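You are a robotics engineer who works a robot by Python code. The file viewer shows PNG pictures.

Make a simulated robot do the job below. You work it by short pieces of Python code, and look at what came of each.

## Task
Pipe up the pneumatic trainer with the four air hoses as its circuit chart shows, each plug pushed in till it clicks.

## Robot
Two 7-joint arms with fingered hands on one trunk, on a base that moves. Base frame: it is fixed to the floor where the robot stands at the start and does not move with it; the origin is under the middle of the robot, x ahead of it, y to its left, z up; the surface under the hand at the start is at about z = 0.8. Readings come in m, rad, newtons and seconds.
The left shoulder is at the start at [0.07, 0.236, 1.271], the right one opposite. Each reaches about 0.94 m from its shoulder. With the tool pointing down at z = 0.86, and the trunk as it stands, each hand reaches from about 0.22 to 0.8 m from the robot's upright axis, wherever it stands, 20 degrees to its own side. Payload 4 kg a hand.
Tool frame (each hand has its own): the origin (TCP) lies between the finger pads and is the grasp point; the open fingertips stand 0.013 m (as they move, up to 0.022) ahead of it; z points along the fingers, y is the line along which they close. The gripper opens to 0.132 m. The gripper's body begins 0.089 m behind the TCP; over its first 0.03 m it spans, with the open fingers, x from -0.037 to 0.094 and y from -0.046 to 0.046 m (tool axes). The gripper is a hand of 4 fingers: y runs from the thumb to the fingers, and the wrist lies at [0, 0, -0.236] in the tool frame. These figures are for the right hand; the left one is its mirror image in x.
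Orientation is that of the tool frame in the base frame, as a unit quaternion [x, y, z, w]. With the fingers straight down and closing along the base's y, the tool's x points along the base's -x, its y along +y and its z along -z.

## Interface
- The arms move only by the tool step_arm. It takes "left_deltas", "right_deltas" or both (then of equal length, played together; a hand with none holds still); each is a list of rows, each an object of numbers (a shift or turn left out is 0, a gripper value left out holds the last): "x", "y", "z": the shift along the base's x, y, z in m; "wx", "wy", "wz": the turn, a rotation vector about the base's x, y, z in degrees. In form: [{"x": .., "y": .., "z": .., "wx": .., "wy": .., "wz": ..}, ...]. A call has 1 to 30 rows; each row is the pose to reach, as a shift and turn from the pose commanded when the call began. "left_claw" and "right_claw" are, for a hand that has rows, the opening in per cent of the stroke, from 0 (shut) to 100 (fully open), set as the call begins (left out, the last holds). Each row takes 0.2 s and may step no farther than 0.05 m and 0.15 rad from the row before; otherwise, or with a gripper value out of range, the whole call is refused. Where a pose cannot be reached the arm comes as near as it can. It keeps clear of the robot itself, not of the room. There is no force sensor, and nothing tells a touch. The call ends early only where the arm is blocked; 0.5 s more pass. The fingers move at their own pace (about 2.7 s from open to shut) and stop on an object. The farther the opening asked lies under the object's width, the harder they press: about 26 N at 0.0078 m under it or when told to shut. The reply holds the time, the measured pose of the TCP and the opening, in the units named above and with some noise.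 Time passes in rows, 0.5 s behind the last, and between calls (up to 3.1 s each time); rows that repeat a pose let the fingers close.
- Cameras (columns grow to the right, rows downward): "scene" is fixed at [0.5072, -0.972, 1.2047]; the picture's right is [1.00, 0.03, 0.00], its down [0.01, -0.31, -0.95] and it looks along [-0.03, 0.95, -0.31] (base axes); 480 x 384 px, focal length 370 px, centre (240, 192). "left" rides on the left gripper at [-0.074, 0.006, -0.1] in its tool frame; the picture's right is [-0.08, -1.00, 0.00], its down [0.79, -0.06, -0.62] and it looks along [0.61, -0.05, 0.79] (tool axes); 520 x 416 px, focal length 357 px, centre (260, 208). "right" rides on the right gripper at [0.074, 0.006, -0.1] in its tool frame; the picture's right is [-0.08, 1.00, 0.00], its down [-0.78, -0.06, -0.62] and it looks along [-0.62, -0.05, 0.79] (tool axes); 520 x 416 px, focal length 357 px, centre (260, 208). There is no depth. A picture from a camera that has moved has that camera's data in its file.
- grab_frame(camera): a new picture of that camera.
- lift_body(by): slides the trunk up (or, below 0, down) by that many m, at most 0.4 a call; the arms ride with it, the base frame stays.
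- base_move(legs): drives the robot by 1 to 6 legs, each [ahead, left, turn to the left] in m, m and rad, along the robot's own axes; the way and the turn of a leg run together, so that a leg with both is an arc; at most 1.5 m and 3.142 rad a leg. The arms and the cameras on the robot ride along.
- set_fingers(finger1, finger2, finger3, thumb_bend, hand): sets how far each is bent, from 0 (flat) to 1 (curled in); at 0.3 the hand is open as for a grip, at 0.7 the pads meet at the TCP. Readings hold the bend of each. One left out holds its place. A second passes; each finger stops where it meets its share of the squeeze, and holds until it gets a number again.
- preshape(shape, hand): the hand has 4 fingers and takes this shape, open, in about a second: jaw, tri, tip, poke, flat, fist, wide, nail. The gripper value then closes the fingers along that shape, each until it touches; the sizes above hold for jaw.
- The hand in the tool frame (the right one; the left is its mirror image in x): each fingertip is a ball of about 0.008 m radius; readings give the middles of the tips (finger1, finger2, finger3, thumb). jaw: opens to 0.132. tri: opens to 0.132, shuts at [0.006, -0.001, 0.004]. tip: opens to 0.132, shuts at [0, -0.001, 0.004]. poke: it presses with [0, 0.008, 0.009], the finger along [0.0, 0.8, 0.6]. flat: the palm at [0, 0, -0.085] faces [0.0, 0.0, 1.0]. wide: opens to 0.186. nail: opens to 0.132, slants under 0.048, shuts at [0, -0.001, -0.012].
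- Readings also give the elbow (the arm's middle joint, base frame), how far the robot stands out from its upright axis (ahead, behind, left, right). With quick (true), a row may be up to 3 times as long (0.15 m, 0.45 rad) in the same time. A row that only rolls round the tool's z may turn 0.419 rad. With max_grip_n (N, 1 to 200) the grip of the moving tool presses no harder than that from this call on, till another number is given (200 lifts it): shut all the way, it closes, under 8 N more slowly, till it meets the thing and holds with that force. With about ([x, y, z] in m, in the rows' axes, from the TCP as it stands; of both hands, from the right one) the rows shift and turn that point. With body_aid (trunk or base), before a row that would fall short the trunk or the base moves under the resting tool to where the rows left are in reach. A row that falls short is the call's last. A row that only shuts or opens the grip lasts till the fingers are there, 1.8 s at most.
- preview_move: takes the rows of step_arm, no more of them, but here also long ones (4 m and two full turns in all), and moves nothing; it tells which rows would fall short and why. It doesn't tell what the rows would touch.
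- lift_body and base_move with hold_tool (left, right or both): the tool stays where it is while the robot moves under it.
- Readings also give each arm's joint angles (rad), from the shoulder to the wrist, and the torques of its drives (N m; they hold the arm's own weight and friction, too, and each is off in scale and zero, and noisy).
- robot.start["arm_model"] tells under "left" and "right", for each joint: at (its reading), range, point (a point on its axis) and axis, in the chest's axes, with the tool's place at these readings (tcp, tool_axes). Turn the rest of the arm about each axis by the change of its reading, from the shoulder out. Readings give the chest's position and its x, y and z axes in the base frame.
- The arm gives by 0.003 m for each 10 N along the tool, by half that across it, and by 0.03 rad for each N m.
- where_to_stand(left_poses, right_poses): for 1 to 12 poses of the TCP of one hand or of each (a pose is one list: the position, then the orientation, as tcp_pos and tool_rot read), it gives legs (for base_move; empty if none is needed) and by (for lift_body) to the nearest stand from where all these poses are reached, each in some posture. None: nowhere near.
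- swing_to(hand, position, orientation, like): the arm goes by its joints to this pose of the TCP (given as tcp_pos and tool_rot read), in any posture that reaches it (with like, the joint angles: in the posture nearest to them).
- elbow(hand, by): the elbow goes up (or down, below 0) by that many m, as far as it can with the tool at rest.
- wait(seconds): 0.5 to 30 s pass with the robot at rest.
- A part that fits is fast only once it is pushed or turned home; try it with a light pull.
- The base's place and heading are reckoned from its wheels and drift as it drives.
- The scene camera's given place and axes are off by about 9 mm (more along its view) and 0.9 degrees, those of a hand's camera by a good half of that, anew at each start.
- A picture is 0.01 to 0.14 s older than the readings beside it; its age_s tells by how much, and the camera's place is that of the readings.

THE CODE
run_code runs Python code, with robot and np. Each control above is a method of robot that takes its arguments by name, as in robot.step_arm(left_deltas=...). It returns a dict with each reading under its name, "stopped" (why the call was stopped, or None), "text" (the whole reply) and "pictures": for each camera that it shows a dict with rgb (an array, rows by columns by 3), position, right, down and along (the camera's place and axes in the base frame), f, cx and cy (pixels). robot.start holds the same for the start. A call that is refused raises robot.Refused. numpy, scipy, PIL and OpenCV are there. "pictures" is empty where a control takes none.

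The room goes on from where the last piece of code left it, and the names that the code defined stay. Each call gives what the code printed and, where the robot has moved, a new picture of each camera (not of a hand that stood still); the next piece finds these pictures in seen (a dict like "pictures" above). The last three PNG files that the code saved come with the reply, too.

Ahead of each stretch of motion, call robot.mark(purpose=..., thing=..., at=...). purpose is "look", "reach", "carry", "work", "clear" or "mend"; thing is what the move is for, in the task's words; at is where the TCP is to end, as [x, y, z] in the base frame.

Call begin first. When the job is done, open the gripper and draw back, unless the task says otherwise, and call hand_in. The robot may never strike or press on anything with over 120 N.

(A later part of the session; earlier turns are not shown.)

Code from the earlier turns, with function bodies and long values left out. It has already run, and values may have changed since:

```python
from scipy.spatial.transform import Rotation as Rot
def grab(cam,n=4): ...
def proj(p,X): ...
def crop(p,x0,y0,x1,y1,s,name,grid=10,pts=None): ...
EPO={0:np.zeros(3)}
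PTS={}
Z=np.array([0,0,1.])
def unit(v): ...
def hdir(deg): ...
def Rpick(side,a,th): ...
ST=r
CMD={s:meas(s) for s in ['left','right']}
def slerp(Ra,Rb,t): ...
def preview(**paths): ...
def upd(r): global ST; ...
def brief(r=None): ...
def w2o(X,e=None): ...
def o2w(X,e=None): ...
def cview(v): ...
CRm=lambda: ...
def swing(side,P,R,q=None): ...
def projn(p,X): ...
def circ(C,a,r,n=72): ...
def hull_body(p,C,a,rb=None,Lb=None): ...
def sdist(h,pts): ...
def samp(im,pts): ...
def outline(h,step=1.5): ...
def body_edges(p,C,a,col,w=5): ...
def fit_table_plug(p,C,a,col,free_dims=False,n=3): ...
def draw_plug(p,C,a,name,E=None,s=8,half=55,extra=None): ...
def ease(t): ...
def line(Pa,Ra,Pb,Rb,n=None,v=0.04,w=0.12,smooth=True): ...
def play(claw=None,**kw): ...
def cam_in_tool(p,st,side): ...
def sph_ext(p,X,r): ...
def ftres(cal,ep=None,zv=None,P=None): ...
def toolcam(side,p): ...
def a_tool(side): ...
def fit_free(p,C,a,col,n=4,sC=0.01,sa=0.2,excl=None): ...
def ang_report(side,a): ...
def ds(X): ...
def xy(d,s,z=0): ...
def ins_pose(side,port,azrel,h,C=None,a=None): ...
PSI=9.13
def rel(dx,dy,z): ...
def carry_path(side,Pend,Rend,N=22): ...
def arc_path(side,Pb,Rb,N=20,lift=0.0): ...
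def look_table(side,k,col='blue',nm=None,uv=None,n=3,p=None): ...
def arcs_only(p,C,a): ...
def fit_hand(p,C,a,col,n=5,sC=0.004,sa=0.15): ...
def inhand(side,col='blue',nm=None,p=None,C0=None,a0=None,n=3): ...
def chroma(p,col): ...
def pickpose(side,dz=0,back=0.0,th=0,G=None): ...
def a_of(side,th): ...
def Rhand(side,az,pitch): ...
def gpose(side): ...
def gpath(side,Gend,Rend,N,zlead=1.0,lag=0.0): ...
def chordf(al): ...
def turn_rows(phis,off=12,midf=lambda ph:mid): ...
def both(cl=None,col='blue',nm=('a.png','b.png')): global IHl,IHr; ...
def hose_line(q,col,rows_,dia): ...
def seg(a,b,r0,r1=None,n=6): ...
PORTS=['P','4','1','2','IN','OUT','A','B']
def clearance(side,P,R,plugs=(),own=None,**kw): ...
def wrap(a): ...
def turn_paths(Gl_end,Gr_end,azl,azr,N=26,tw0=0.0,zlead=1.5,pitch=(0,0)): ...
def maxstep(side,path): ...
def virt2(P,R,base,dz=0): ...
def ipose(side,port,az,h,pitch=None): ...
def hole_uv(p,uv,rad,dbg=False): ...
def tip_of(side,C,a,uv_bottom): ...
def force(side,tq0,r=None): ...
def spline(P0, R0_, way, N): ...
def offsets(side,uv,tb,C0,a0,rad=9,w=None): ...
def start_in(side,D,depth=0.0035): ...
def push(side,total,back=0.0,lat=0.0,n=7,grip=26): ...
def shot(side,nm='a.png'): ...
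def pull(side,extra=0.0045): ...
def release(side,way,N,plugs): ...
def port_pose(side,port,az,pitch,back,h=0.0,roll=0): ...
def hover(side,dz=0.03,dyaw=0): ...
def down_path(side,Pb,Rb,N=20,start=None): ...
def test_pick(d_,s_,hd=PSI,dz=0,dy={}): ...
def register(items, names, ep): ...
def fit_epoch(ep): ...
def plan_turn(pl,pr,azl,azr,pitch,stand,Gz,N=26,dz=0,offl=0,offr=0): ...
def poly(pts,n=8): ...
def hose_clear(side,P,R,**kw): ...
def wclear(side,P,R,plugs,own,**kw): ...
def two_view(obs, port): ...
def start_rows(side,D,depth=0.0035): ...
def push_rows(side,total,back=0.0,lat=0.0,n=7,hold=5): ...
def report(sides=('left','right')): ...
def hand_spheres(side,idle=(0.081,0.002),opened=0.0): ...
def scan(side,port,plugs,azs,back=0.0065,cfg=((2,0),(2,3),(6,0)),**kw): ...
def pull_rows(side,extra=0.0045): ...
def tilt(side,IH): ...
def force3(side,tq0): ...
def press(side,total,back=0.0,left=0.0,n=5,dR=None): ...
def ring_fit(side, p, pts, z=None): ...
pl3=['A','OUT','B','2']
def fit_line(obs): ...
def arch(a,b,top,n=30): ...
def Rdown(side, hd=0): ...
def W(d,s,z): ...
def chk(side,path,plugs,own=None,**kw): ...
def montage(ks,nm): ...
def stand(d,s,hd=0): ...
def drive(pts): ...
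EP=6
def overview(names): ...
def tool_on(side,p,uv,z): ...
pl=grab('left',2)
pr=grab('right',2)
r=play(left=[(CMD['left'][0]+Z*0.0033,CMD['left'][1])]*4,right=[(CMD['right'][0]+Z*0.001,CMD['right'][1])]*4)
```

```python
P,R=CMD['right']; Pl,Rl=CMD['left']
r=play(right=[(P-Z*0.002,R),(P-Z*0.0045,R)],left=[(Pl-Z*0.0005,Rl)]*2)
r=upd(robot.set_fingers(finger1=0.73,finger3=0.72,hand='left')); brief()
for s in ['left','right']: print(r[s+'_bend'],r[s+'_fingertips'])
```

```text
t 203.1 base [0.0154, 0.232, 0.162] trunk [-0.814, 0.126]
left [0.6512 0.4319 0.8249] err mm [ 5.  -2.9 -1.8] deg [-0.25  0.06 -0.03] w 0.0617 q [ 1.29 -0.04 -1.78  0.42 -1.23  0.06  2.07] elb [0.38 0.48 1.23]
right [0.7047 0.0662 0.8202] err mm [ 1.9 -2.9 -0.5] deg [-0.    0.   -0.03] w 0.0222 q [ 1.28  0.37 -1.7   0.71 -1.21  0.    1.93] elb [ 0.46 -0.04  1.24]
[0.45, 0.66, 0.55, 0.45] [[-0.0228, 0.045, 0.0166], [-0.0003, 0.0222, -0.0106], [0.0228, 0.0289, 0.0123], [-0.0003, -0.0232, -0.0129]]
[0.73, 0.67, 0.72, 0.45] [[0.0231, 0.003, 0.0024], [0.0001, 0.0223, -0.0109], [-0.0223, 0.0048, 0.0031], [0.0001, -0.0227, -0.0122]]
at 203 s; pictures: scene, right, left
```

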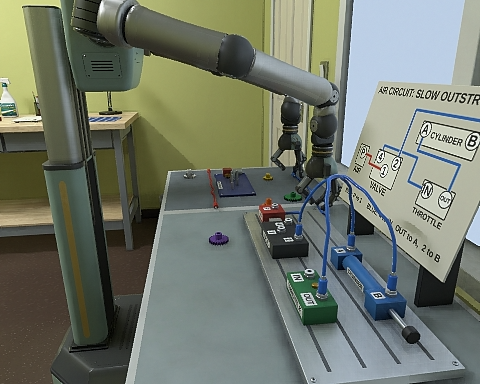

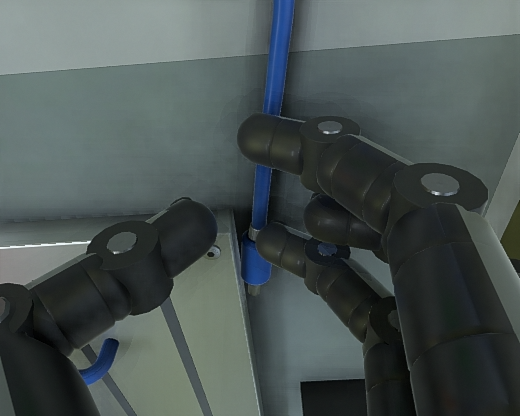

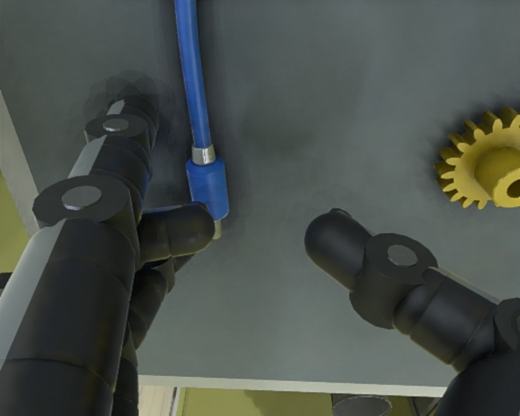

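```python
P,R=CMD['right']; Pl,Rl=CMD['left']; Uo=Rl[:,1]
r=play(left=[(Pl-Uo*0.007+Z*0.0008,Rl),(Pl-Uo*0.016+Z*0.0008,Rl),(Pl-Uo*0.024+Z*0.0008,Rl),(Pl-Uo*0.024+Z*0.009,Rl),(Pl-Uo*0.021+Z*0.019,Rl)],right=[(P+Z*0.009,R),(P+Z*0.02,R)])
print(r['left_bend'])
Pl2=CMD['left'][0]
r=play(claw={'left':22,'right':22},left=[(Pl2+Uo*0.013*min(1,(i+1)/4),Rl) for i in range(10)],right=[CMD['right']]*10,max_grip_n=12); brief()
for s in ['left','right']: print(r[s+'_shape'],r[s+'_bend'],r[s+'_fingertips'])
```

```text
[0.52, 0.66, 0.72, 0.45]
t 208.7 base [0.0154, 0.232, 0.162] trunk [-0.814, 0.126]
left [0.638  0.4313 0.8446] err mm [-0.3 -2.2 -1.1] deg [-0.25  0.06 -0.03] w 0.0306 q [ 1.31  0.08 -1.68  0.67 -1.28 -0.06  2.16] elb [0.38 0.53 1.24]
right [0.7042 0.0671 0.84  ] err mm [ 1.4 -2.  -0.7] deg [-0.    0.   -0.03] w 0.0292 q [ 1.32  0.4  -1.72  0.78 -1.23  0.01  1.97] elb [ 0.46 -0.04  1.25]
nail [0.02, 0.66, 0.01, 0.5] [[-0.0231, 0.1017, -0.012], [-0.0003, 0.0222, -0.0106], [0.0231, 0.1038, -0.0131], [0.0002, -0.0234, -0.0123]]
nail [0.01, 0.66, 0.02, 0.5] [[0.0237, 0.1017, -0.012], [0.0001, 0.0223, -0.0109], [-0.0234, 0.1014, -0.0096], [0.0003, -0.0249, -0.0126]]
at 209 s; pictures: scene, right, left
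```

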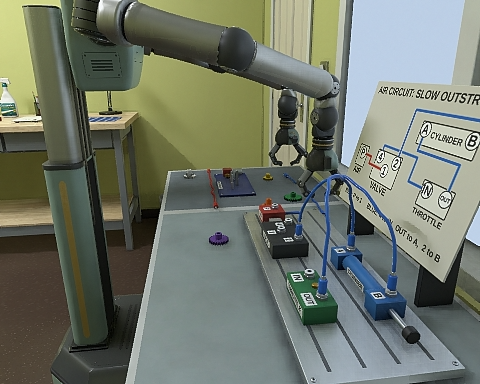

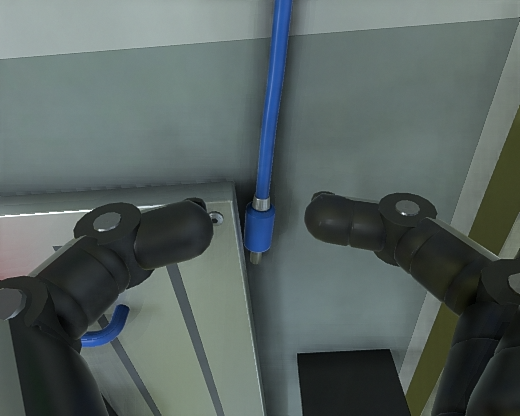

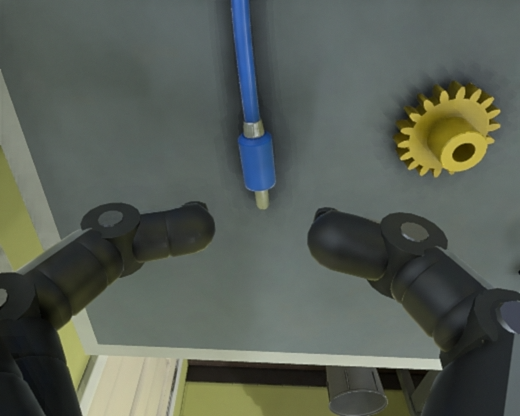

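```python
FT={}
for s,nm,uv in [('left','a.png',(257.5,162)),('right','b.png',(259,228))]:
    p=grab(s,4); C0=tool_on(s,p,uv,0.808); P,R=CMD[s]
    Ct,at,E,e=fit_free(toolcam(s,p),C0,unit(a_of(s,0)+np.array([0,-0.12,0])),'blue')
    print(s,'C0',C0,'Ct',Ct,ang_report(s,at),'res',e,len(E),'z world',(P+R@Ct)[2],ds(o2w(P+R@Ct)))
    draw_plug(toolcam(s,p),Ct,at,nm,E,s=6,half=60); FT[s]=(Ct,at,p)
print('sill L',[tool_on('left',FT['left'][2],uv,0.811)[:2] for uv in [(1,205),(18,245)]],'R',[tool_on('right',FT['right'][2],uv,0.811)[:2] for uv in [(519,160),(490,228)]])
print('board',tool_on('right',FT['right'][2],(234,182),0.8012))
```

```text
left C0 [0.0035 0.0007 0.0377] Ct [0.0031 0.0007 0.0377] lean -1.2 side -10.5 res 0.09536625477205973 98 z world 0.8080268333478491 [0.7017 0.3301 0.808 ]
right C0 [-0.0414 -0.0037  0.0327] Ct [-0.0466 -0.0042  0.0357] lean 20.6 side -5.9 res 0.17559739008805764 75 z world 0.8049978807887567 [ 0.7038 -0.0896  0.805 ]
sill L [array([0.0341, 0.1175]), array([0.0598, 0.1183])] R [array([-0.0097,  0.1077]), array([-0.0478,  0.1081])]
board [-0.018  -0.0137  0.0395]
at 209 s; pictures: a.png, b.png
```

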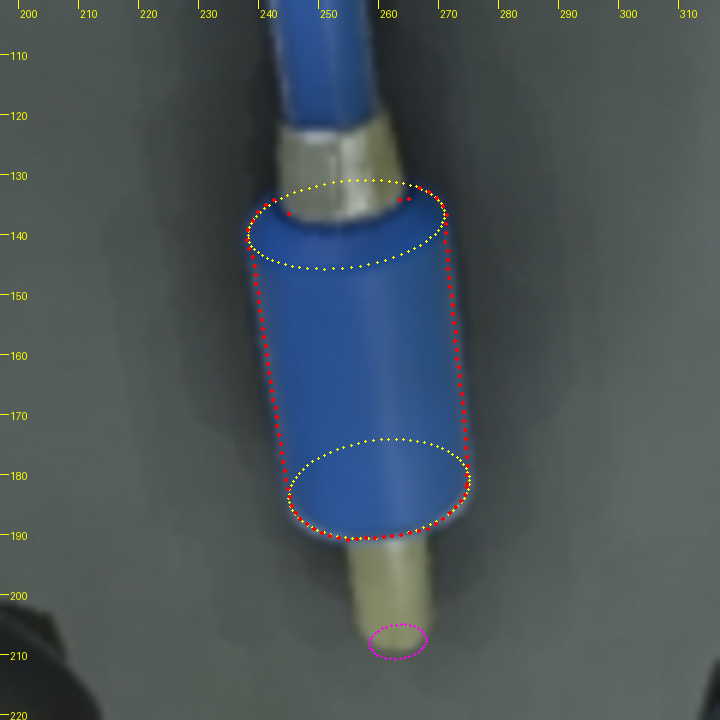

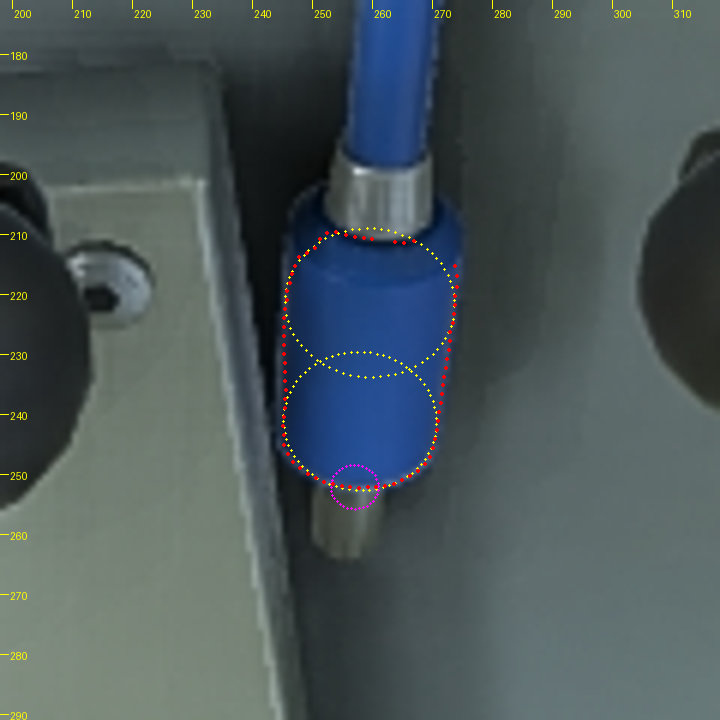

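```python
for s,nm,box in [('left','a.png',(0,60,120,280)),('right','b.png',(420,40,520,260))]:
    p=FT[s][2]; q=toolcam(s,p); P,R=CMD[s]; zt=P[2]-0.811
    pts=[proj(q,np.array([x,y,zt])) for x in np.arange(-0.08,0.09,0.01) for y in ([0.115,0.125] if s=='left' else [0.11,0.12])]
    crop(p,*box,4,nm,pts=pts)
```

```text
at 209 s; pictures: a.png, b.png
```

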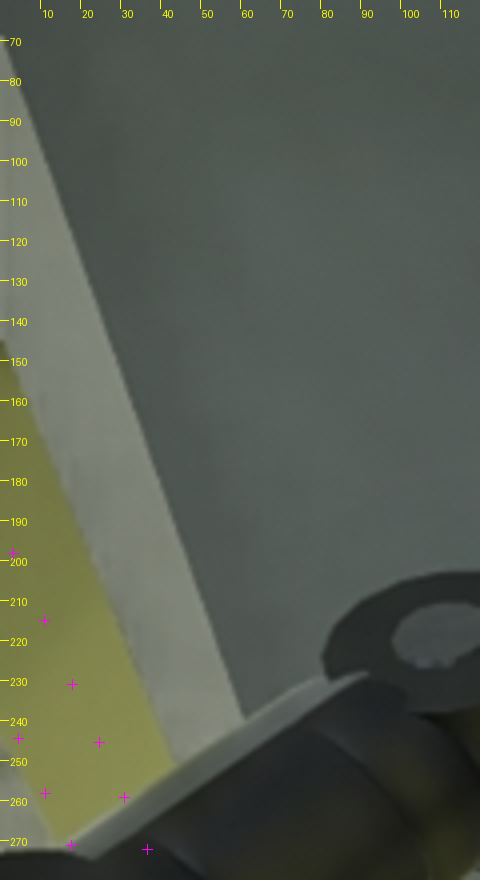

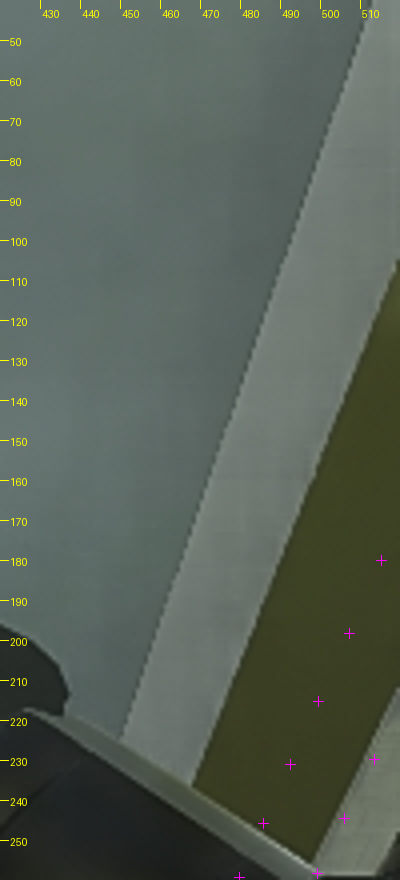

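```python
s='left'; P,R=CMD[s]; Ct,at,_=FT[s]; Cw=P+R@Ct; aw=R@at; aw[2]=0; aw=unit(aw)
R2=Rpick('left',unit(aw*0.75+R[:,0]*0.25),0)
Pn=Cw-aw*0.0062-R2@np.array([0,-0.0025,-0.0072]); Pn[2]=0.8055
robot.mark(purpose='reach',thing='blue hose (4 to IN)',at=[*Pn[:2],0.80])
r=play(left=[(P+(Pn-P)*np.array([h,h,z]),slerp(R,R2,h)) for h,z in [(0.5,0.2),(0.9,0.5),(1,0.8),(1,1)]]); brief()
p=grab(s,4); Ct,at,E,e=fit_free(toolcam(s,p),np.array([0.006,-0.0025,-0.0025]),a_of(s,0),'blue'); print(Ct,ang_report(s,at),e); draw_plug(toolcam(s,p),Ct,at,'a.png',E,s=6,half=70); FT[s]=(Ct,at,p)
```

```text
t 210.0 base [0.0154, 0.232, 0.162] trunk [-0.814, 0.126]
left [0.6454 0.4283 0.8035] err mm [ 2.4 -3.2 -2. ] deg [ 0.16  0.02 -0.  ] w 0.0306 q [ 1.25 -0.12 -1.87  0.28 -1.19  0.14  2.18] elb [0.38 0.45 1.22]
right [0.7033 0.0669 0.8389] err mm [ 0.5 -2.2 -1.8] deg [-0.    0.   -0.03] w 0.0292 q [ 1.32  0.4  -1.72  0.78 -1.23  0.01  1.97] elb [ 0.46 -0.04  1.25]
[ 0.0068 -0.0048 -0.0049] lean 1.6 side -3.0 0.03677933173656811
at 210 s; pictures: scene, left, a.png
```

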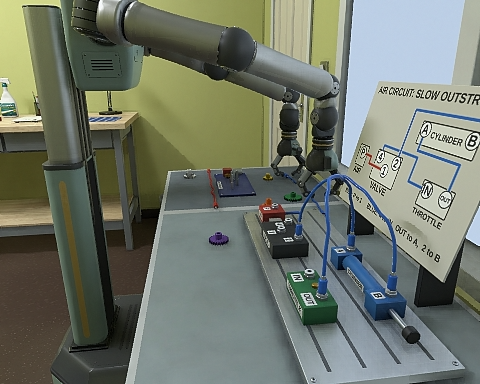

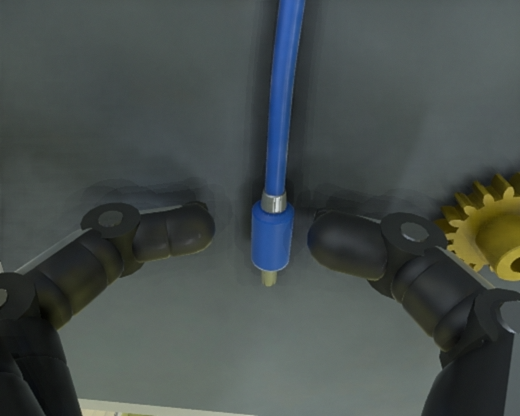

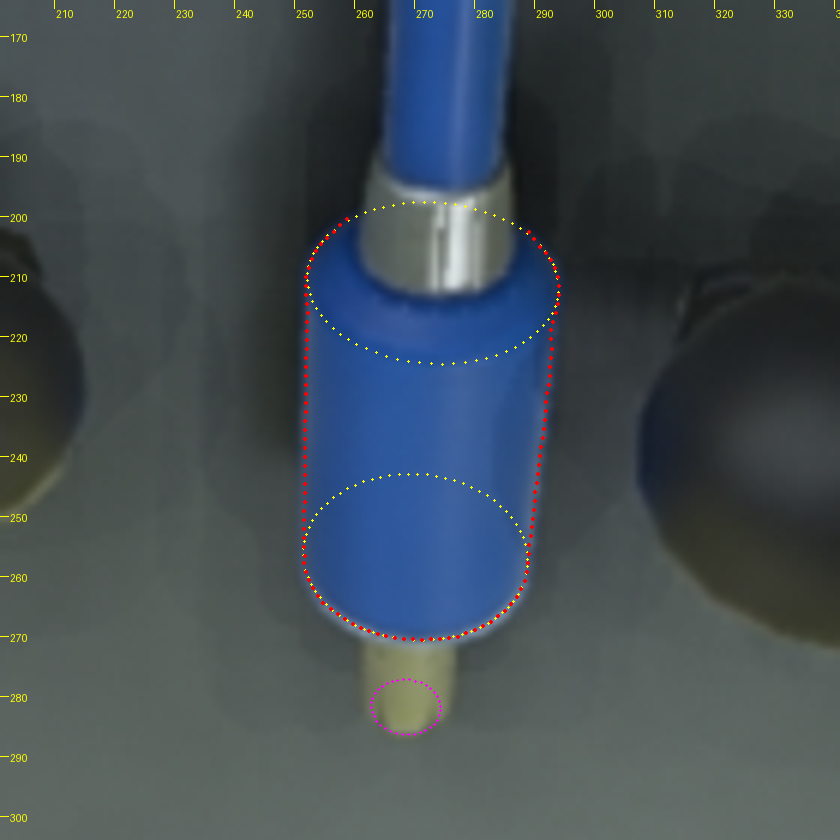

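```python
s='left'; P,R=CMD[s]; Pn=P+R@np.array([0.0004,-0.002,0.0028])
r=play(left=[(Pn,R)]*2)
r=play(claw={'left':0},max_grip_n=7,left=[(Pn,R)]*6); print(r['left_gripper_width'])
Vo=hdir(PSI+90-np.degrees(EPO[EP][2])); Uo=hdir(PSI-np.degrees(EPO[EP][2])); R3=slerp(R,Rdown('left'),0.6)
rows=[(Pn+Z*0.006,R)]+[(Pn+Z*(0.009+0.004*t)+Vo*0.039*t,slerp(R,R3,t)) for t in [0.15,0.45,0.78,1.0]]
robot.mark(purpose='carry',thing='blue hose (4 to IN)',at=rows[-1][0].tolist())
r=play(left=rows); brief()
IHl=inhand('left','blue','a.png',C0=np.array([0.0062,-0.0028,-0.007]),a0=a_of('left',0),n=4)
pr=grab('right',4); crop(pr,190,120,330,280,6,'b.png')
```

```text
0.0056
t 214.9 base [0.0154, 0.232, 0.162] trunk [-0.814, 0.126]
left [0.6375 0.4682 0.8138] err mm [ 2.6 -1.7 -1.9] deg [-0.02  0.16 -0.18] w 0.0056 q [ 1.28  0.11 -1.74  0.61 -1.22 -0.    2.15] elb [0.38 0.53 1.23]
right [0.7037 0.0674 0.8419] err mm [ 0.9 -1.7  1.2] deg [ 0.09 -0.07 -0.03] w 0.0292 q [ 1.32  0.4  -1.72  0.78 -1.23  0.01  1.97] elb [ 0.46 -0.05  1.25]
left C [ 0.0044 -0.0034 -0.0073] lean 3.5 side -1.1 res 0.06 50 px [268.3 234. ] tip px [263.4 280.5]
at 215 s; pictures: scene, left, a.png, b.png
```

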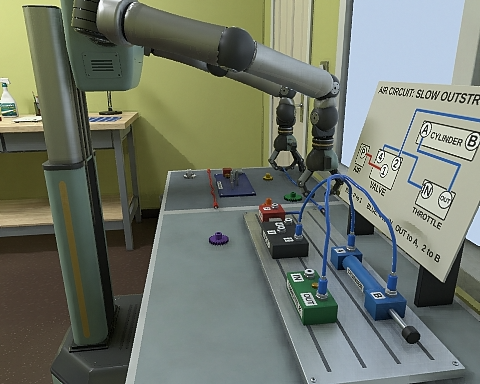

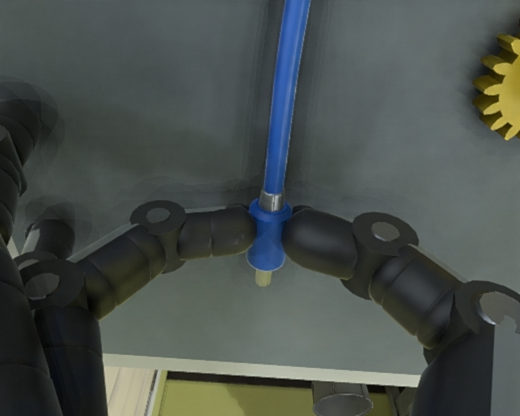

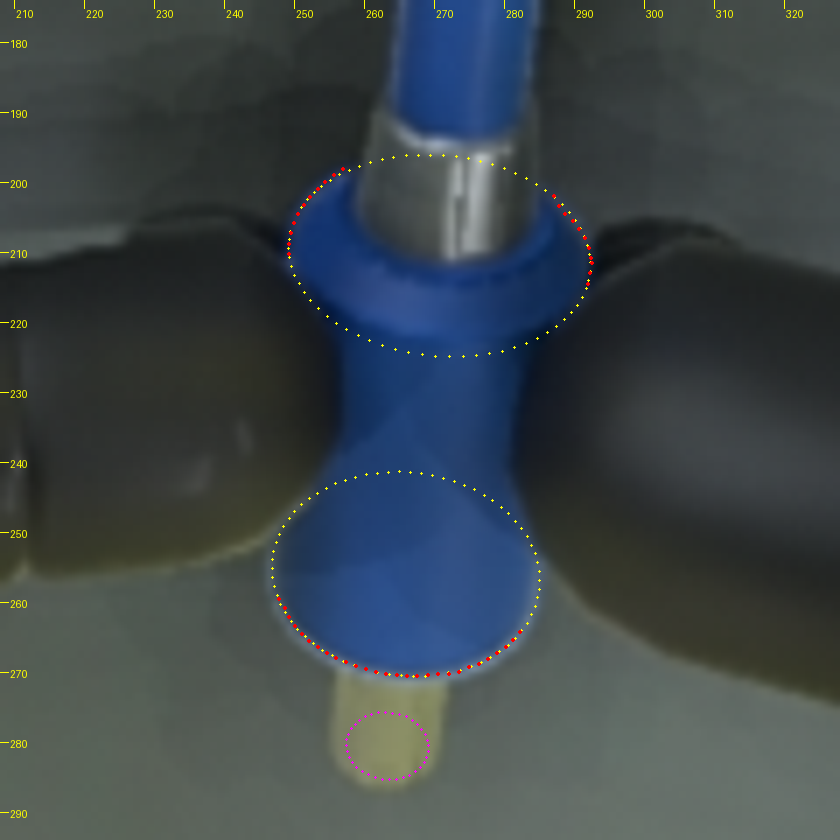

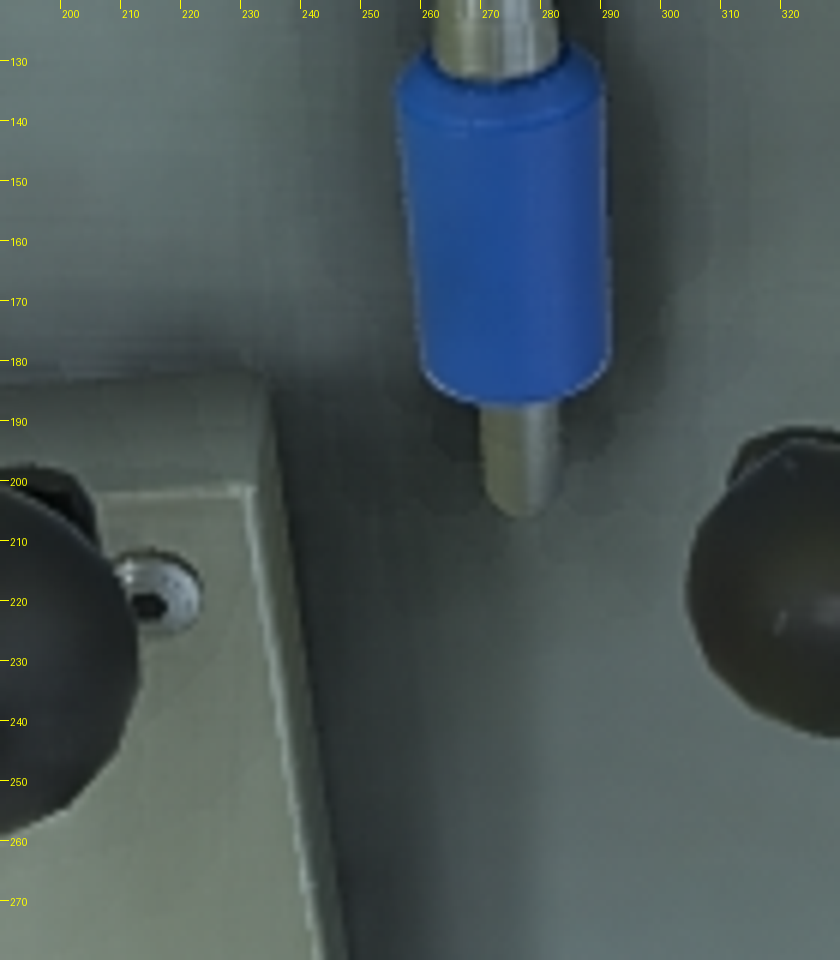

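```python
s='right'; P,R=CMD[s]; C0=tool_on(s,pr,(274.5,156),0.808)
Ct,at,E,e=fit_free(toolcam(s,pr),C0,a_of(s,0),'blue'); print(C0,Ct,ang_report(s,at),e,(P+R@Ct)[2])
if np.linalg.norm(Ct-C0)>0.004: Ct=C0
Pn=P+R@(Ct-np.array([-0.0062,-0.0003,-0.0072])); Pn[2]=0.805
robot.mark(purpose='reach',thing='blue hose (4 to IN)',at=[*Pn[:2],0.80])
r=play(right=[(P+(Pn-P)*np.array([h,h,z]),R) for h,z in [(0.6,0.2),(1,0.5),(1,0.8),(1,1)]]); brief()
p=grab(s,4); Ct,at,E,e=fit_free(toolcam(s,p),np.array([-0.006,-0.001,-0.003]),a_of(s,0),'blue'); print(Ct,ang_report(s,at),e); draw_plug(toolcam(s,p),Ct,at,'a.png',E,s=6,half=70); FT[s]=(Ct,at,p)
```

```text
[-0.0016  0.0057  0.0327] [-0.0024  0.0057  0.0328] lean -1.1 side 0.7 0.09417623933035202 0.8079126739940894
t 216.9 base [0.0154, 0.232, 0.162] trunk [-0.814, 0.126]
left [0.637  0.4692 0.8145] err mm [ 2.1 -0.7 -1.2] deg [-0.02  0.16 -0.09] w 0.0056 q [ 1.28  0.1  -1.75  0.6  -1.22 -0.    2.15] elb [0.38 0.53 1.23]
right [0.7107 0.0724 0.8038] err mm [ 2.6 -1.4 -1.2] deg [ 0.09 -0.07 -0.03] w 0.0291 q [ 1.27  0.29 -1.76  0.56 -1.17  0.07  1.89] elb [ 0.45 -0.    1.23]
[-0.005  -0.0008 -0.0049] lean 1.8 side 0.6 0.04528078589821405
at 217 s; pictures: scene, right, a.png
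```

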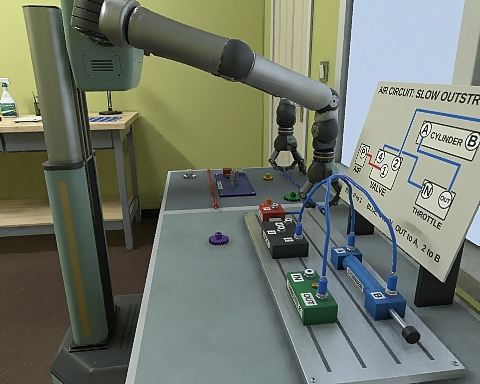

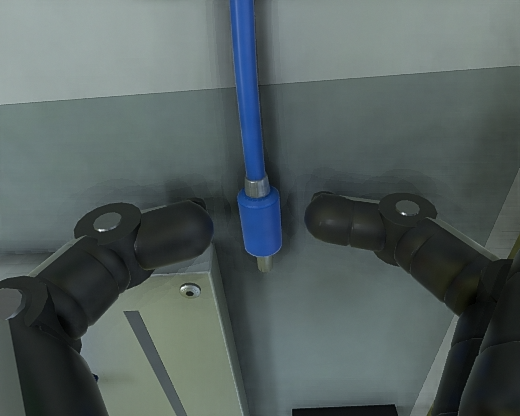

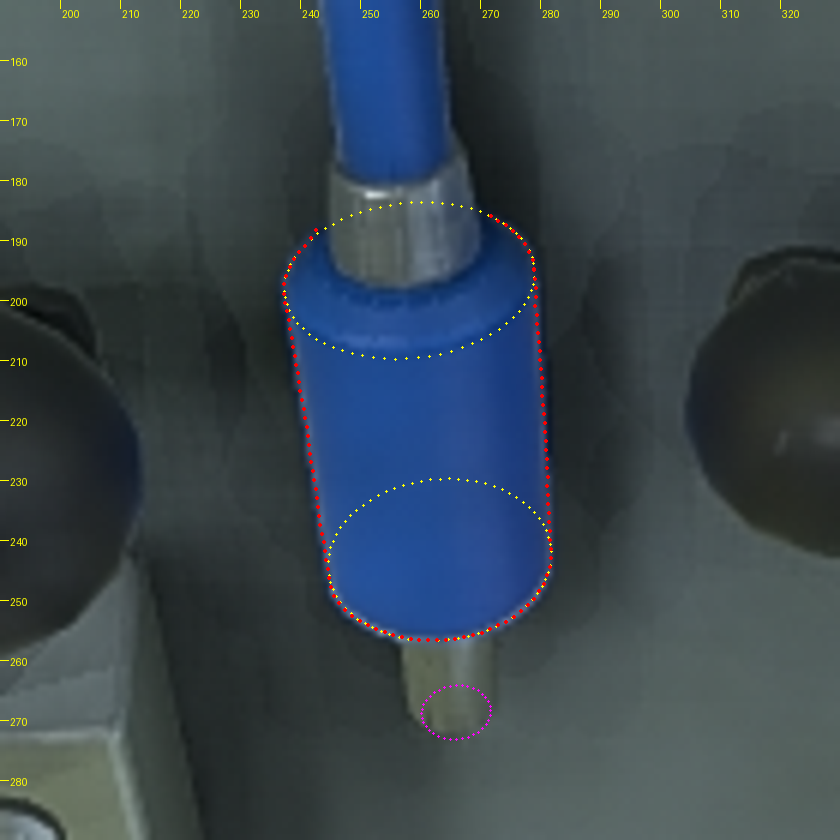

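```python
s='right'; P,R=CMD[s]; Pn=P+R@np.array([0.0012,-0.0005,0.003])
r=play(right=[(Pn,R)]*2)
r=play(claw={'right':0},max_grip_n=7,right=[(Pn,R)]*6); print(r['right_gripper_width'])
Pl,Rl=CMD['left']
robot.mark(purpose='carry',thing='blue hose (4 to IN)',at=(Pn+Z*0.024-Uo*0.008).tolist())
r=play(right=[(Pn+Z*z-Uo*d,R) for z,d in [(0.006,0),(0.014,0.002),(0.024,0.008)]],left=[(Pl+Z*z-Uo*d,Rl) for z,d in [(0.001,0),(0.005,0.001),(0.011,0.004)]]); brief()
IHl=inhand('left','blue',None,C0=IHl[0],a0=IHl[1],n=4)
IHr=inhand('right','blue','b.png',C0=np.array([-0.0062,-0.0028,-0.007]),a0=a_of('right',0),n=4)
```

```text
0.006
t 221.2 base [0.0154, 0.232, 0.162] trunk [-0.814, 0.126]
left [0.6308 0.4668 0.8262] err mm [-0.1 -2.5 -0.5] deg [-0.02  0.16 -0.18] w 0.0056 q [ 1.29  0.16 -1.72  0.72 -1.24 -0.04  2.19] elb [0.37 0.55 1.24]
right [0.7003 0.0715 0.8251] err mm [ 0.8 -2.2 -0.9] deg [0.24 0.1  0.13] w 0.006 q [ 1.29  0.39 -1.7   0.76 -1.22 -0.01  1.96] elb [ 0.45 -0.04  1.24]
left C [ 0.0048 -0.0034 -0.0069] lean 3.3 side -1.0 res 0.05 50 px [268.3 234.1] tip px [263.3 280.5]
right C [-0.0072 -0.0033 -0.0066] lean -2.1 side 0.1 res 0.05 42 px [254.1 229.3] tip px [259.5 279.6]
at 221 s; pictures: scene, right, left, b.png
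```

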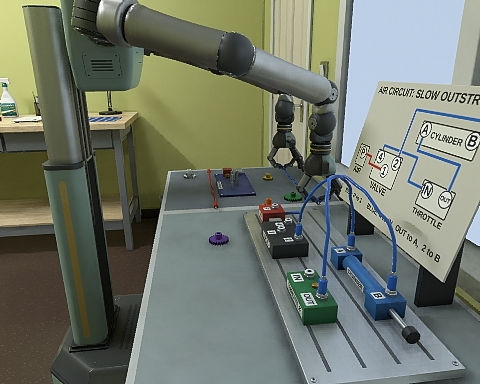

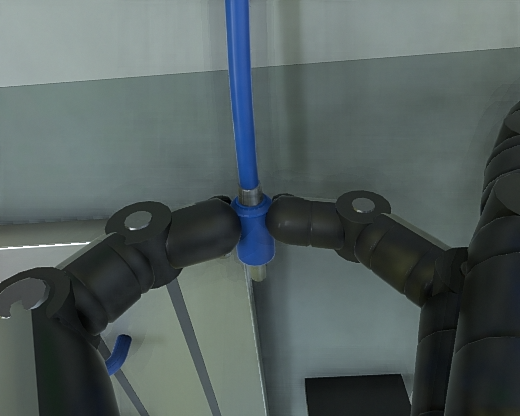

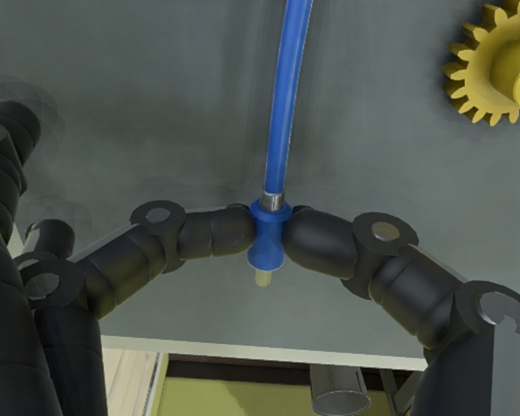

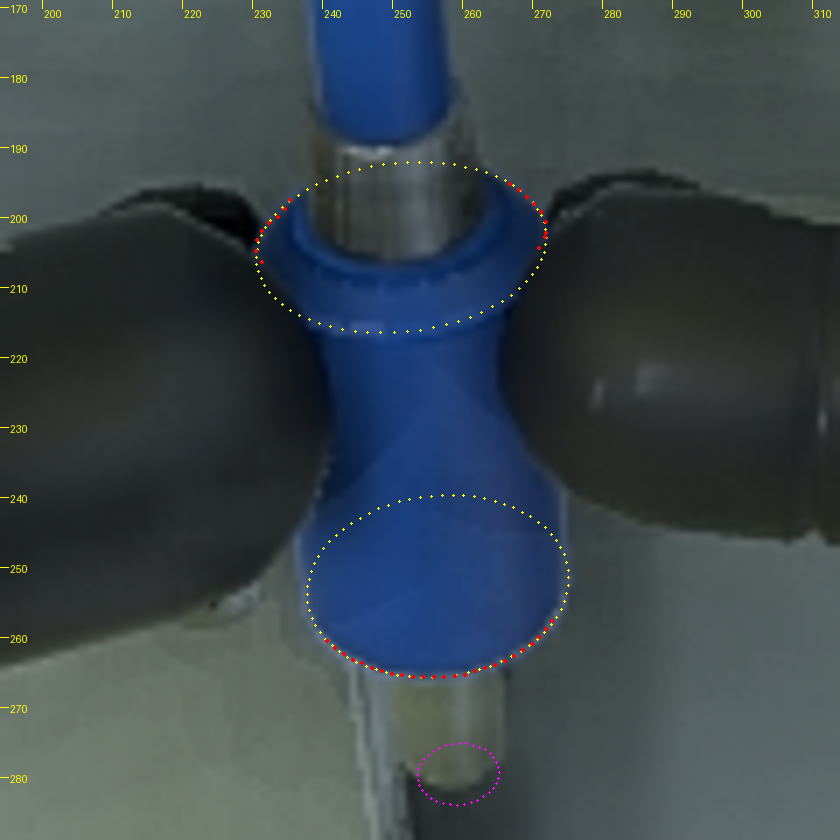

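```python
def plan2(pl_,pr_,azl,azr,pitch,st,Gz,backoff,N=24,dz=0,zlead=1.5):
    b=stand(*st); off=-backoff*hdir(PSI+st[2])
    Gl=virt2(w2o(PTS[pl_]*[1,1,0]+Z*Gz+off),np.eye(3),b,dz)[0]; Gr=virt2(w2o(PTS[pr_]*[1,1,0]+Z*Gz+off),np.eye(3),b,dz)[0]
    dh=np.degrees(ST['robot x, y, heading'][2])-(PSI+st[2])
    ps=turn_paths(Gl,Gr,azl+dh,azr+dh,N=N,pitch=pitch,zlead=zlead)
    p2={}
    for s,port,az,pt in [('left',pl_,azl,pitch[0]),('right',pr_,azr,pitch[1])]:
        P,R=virt2(*ipose(s,port,az,0.011,pt),b,dz); p2[s]=ps[s][1::2]+line(*ps[s][-1],P,R,n=4)+[(P-Z*0.033,R)]
    return ps,p2,b
for st in [(0.0,-0.14,-22),(0.0,-0.2,-15),(0.03,-0.3,0)]:
    ps,p2,b=plan2('4','IN',-28,-42,(4,2),st,0.96,0.085)
    print(st,[l[:170] for l in preview(**p2)['text'].split('\n') if 'fingertips' not in l],{s:maxstep(s,ps[s]) for s in ps})
ps,p2,b=plan2('4','IN',-28,-42,(4,2),(0.0,-0.14,-22),0.96,0.085)
for s in ps: chk(s,ps[s],pl3); print([ds(o2w(x[0])).round(3).tolist() for x in ps[s][::4]+ps[s][-1:]])
```

```text
(0.0, -0.14, -22) ['every row is in reach'] {'left': (np.float64(0.014), np.float64(0.115)), 'right': (np.float64(0.014), np.float64(0.143))}
(0.0, -0.2, -15) ['every row is in reach'] {'left': (np.float64(0.014), np.float64(0.111)), 'right': (np.float64(0.015), np.float64(0.146))}
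(0.03, -0.3, 0) ["right hand would fall short: row 15, 16, 17 (row 15: the arm would meet the robot's body; short by 0.03 m and 0.0 rad; the last pose is in reach with the trunk moved by -"] {'left': (np.float64(0.015), np.float64(0.104)), 'right': (np.float64(0.017), np.float64(0.155))}
left solid 21 28 37 47 59 71 80 90 100 110 119 126 133 140 145 149 147 143 139 137 135 134 133 132
left hose 607 611 616 622 629 636 645 653 661 670 677 679 675 670 664 658 651 645 639 634 629 625 623 621 (np.float64(0.014), np.float64(0.115))
[[0.696, 0.364, 0.831], [0.674, 0.37, 0.862], [0.639, 0.373, 0.905], [0.601, 0.369, 0.945], [0.568, 0.36, 0.963], [0.545, 0.351, 0.964], [0.536, 0.347, 0.964]]
right solid 22 31 39 45 55 66 75 85 93 98 101 108 117 122 123 123 115 110 109 111 115 119 123 126
right hose 272 269 265 258 245 232 221 213 208 209 216 229 248 271 298 312 315 318 323 329 335 341 346 350 (np.float64(0.014), np.float64(0.143))
[[0.704, -0.037, 0.83], [0.696, -0.025, 0.863], [0.68, -0.002, 0.908], [0.659, 0.03, 0.949], [0.634, 0.065, 0.968], [0.612, 0.095, 0.968], [0.602, 0.108, 0.967]]
at 221 s; pictures: scene
```

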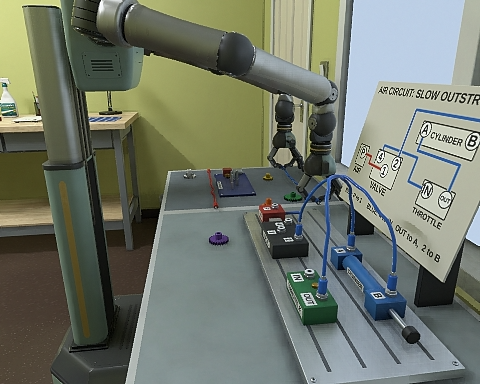

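```python
ST4=(0.0,-0.16,-20)
ps,p2,b=plan2('4','IN',-28,-42,(4,2),ST4,0.96,0.10,N=26)
print([l[:170] for l in preview(**p2)['text'].split('\n') if 'fingertips' not in l],{s:maxstep(s,ps[s]) for s in ps})
def ride(P,R,b):
    bx,by,bh=ST['robot x, y, heading']; Rz=Rot.from_rotvec([0,0,b[2]-bh]).as_matrix(); return Rz@(P-[bx,by,0])+[b[0],b[1],0],Rz@R
bs=[np.array(stand(0.005,0.14,0))*(1-t)+np.array(b)*t for t in np.linspace(0,1,10)]
for s,port,az,pt in [('left','4',-28,4),('right','IN',-42,2)]:
    sw=[ride(*ps[s][-1],x) for x in bs]; sw+=line(*sw[-1],*ipose(s,port,az,0.011,pt),n=6); chk(s,sw,pl3,port)
```

```text
['every row is in reach'] {'left': (np.float64(0.014), np.float64(0.105)), 'right': (np.float64(0.014), np.float64(0.133))}
left solid 132 132 132 132 132 132 126 111 87 77 68 54 42 33 27 24
left hose 550 502 455 409 363 317 271 227 187 149 138 121 102 83 68 60 (np.float64(0.288), np.float64(1.941))
right solid 99 91 94 93 97 102 91 86 98 119 110 95 78 57 38 27
right hose 268 221 177 140 114 109 93 87 95 114 106 93 82 64 50 40 (np.float64(0.235), np.float64(2.314))
at 221 s; pictures: scene
```

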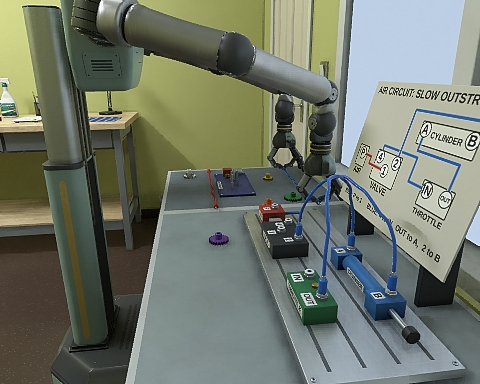

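```python
robot.mark(purpose='carry',thing='blue hose (4 to IN)',at=ps['right'][-1][0].tolist())
r=play(**ps,max_grip_n=9); brief()
IHl=inhand('left','blue','a.png',C0=IHl[0],a0=IHl[1],n=4)
IHr=inhand('right','blue','b.png',C0=IHr[0],a0=IHr[1],n=4)
```

```text
t 227.6 base [0.0154, 0.232, 0.162] trunk [-0.814, 0.126]
left [0.4542 0.4224 0.9625] err mm [ 0.1 -1.3 -1.8] deg [ 0.37 -0.02  0.  ] w 0.0049 q [ 0.11  0.68 -1.44  2.06  1.28 -0.21  1.79] elb [0.05 0.67 1.05]
right [0.5503 0.193  0.9651] err mm [ 1.3 -1.4 -1.8] deg [-0.22 -0.02  0.22] w 0.0055 q [-0.05  0.09 -0.98  1.73  1.36 -0.06  1.51] elb [0.13 0.01 0.99]
left C [ 0.0052 -0.0036 -0.0057] lean 2.2 side 0.8 res 0.20 49 px [268.6 232.6] tip px [261.6 279.8]
right C [-0.0061 -0.0038 -0.0066] lean 1.8 side -0.4 res 0.09 48 px [252.5 227.1] tip px [257.5 274.5]
at 228 s; pictures: scene, right, left, a.png, b.png
```

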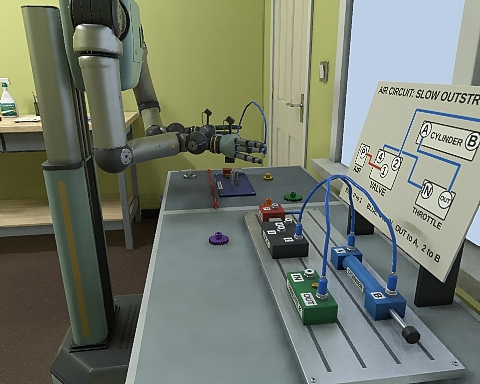

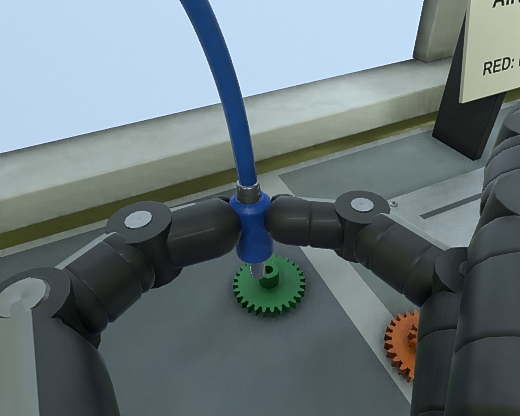

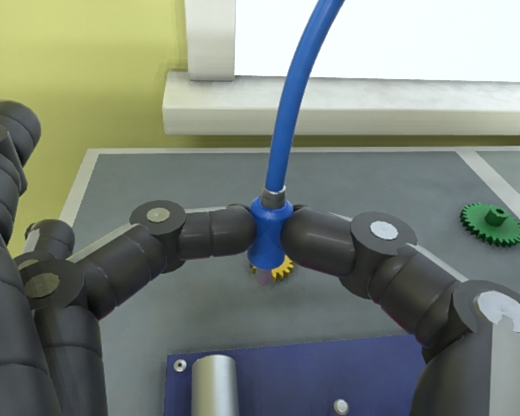

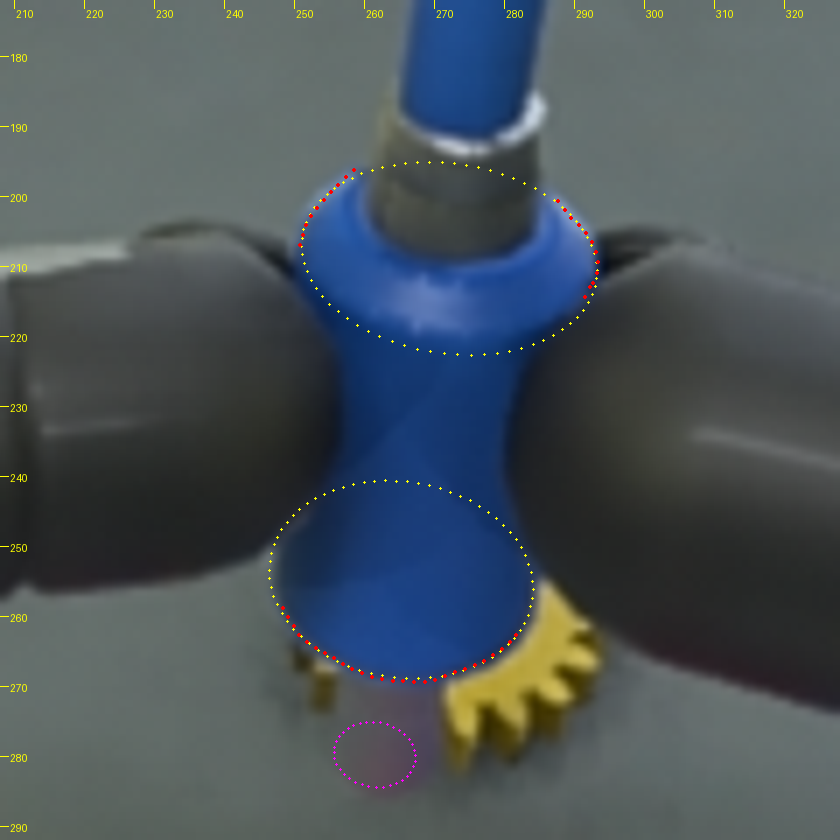

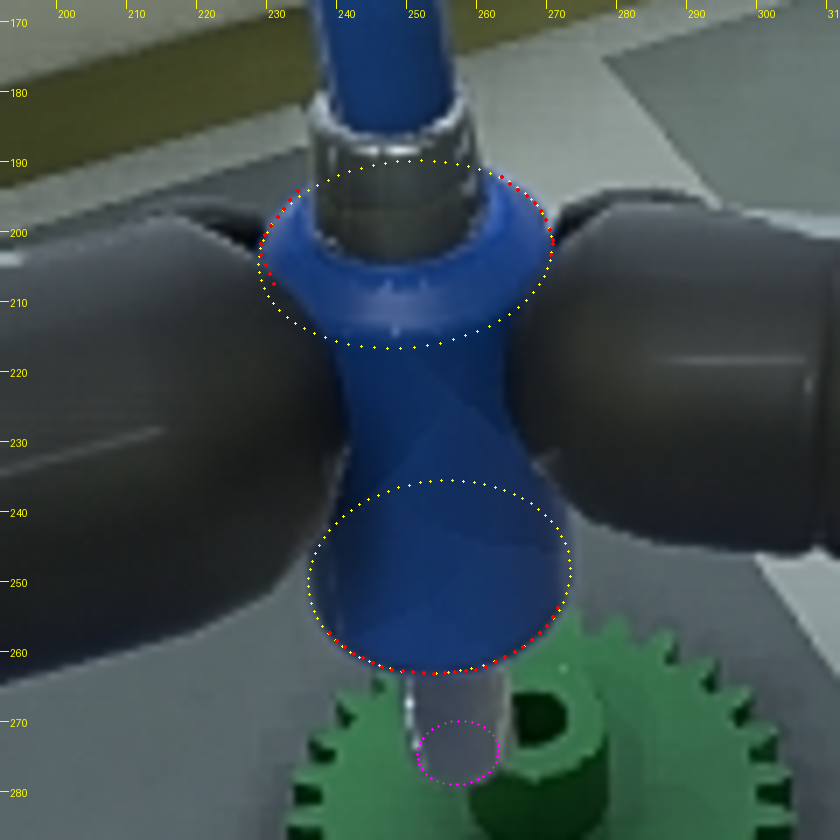

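```python
robot.mark(purpose='carry',thing='blue hose (4 to IN)',at=(PTS['IN']*[1,1,0]+Z*0.96-0.1*hdir(PSI-20)).tolist())
r=drive([stand(0.0,0.14,0),stand(*ST4)])
EP=7; EPO[7]=EPO[6].copy()
pl,pr=overview(PORTS+['scr1','scr2','scr3','scr4','chartLL','chartLR','purpleH','orange'] if isinstance(PORTS,list) else list(PORTS)+['scr1','scr2','scr3','scr4'])
```

```text
t 230.9 base [0.0233, -0.1648, -0.192] trunk [-0.815, 0.125]
left [ 0.4997 -0.1327  0.9634] err mm [0. 0. 0.] deg [0. 0. 0.] w 0.0049 q [ 0.11  0.69 -1.44  2.06  1.28 -0.22  1.79] elb [0.21 0.24 1.05]
right [ 0.5109 -0.3811  0.9656] err mm [0. 0. 0.] deg [0. 0. 0.] w 0.0058 q [-0.05  0.09 -0.98  1.73  1.36 -0.06  1.51] elb [ 0.05 -0.41  0.98]
base ds [ 0.0004 -0.1683  0.    ] -19.955698616366355
left {'P': array([ 71.3, 290.4]), '4': array([231.6, 229.7]), '1': array([302.1, 238.8]), '2': array([328.6, 200.4]), 'IN': array([477. , 175.5]), 'A': array([330.2, 131.7]), 'B': array([437.1, 109.5]), 'scr4': array([464.2, 114.7]), 'chartLL': array([ 77.8, 115. ]), 'chartLR': array([422.4,  66.6])}
right {'IN': array([207.9, 245.2]), 'OUT': array([274.6, 202. ]), 'A': array([ 32.7, 229.2]), 'B': array([199.9, 149.6]), 'scr3': array([410.1, 199.9]), 'scr4': array([267. , 133.4]), 'chartLR': array([184.4,  98.8])}
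at 231 s; pictures: scene, right, left, a.png, b.png
```

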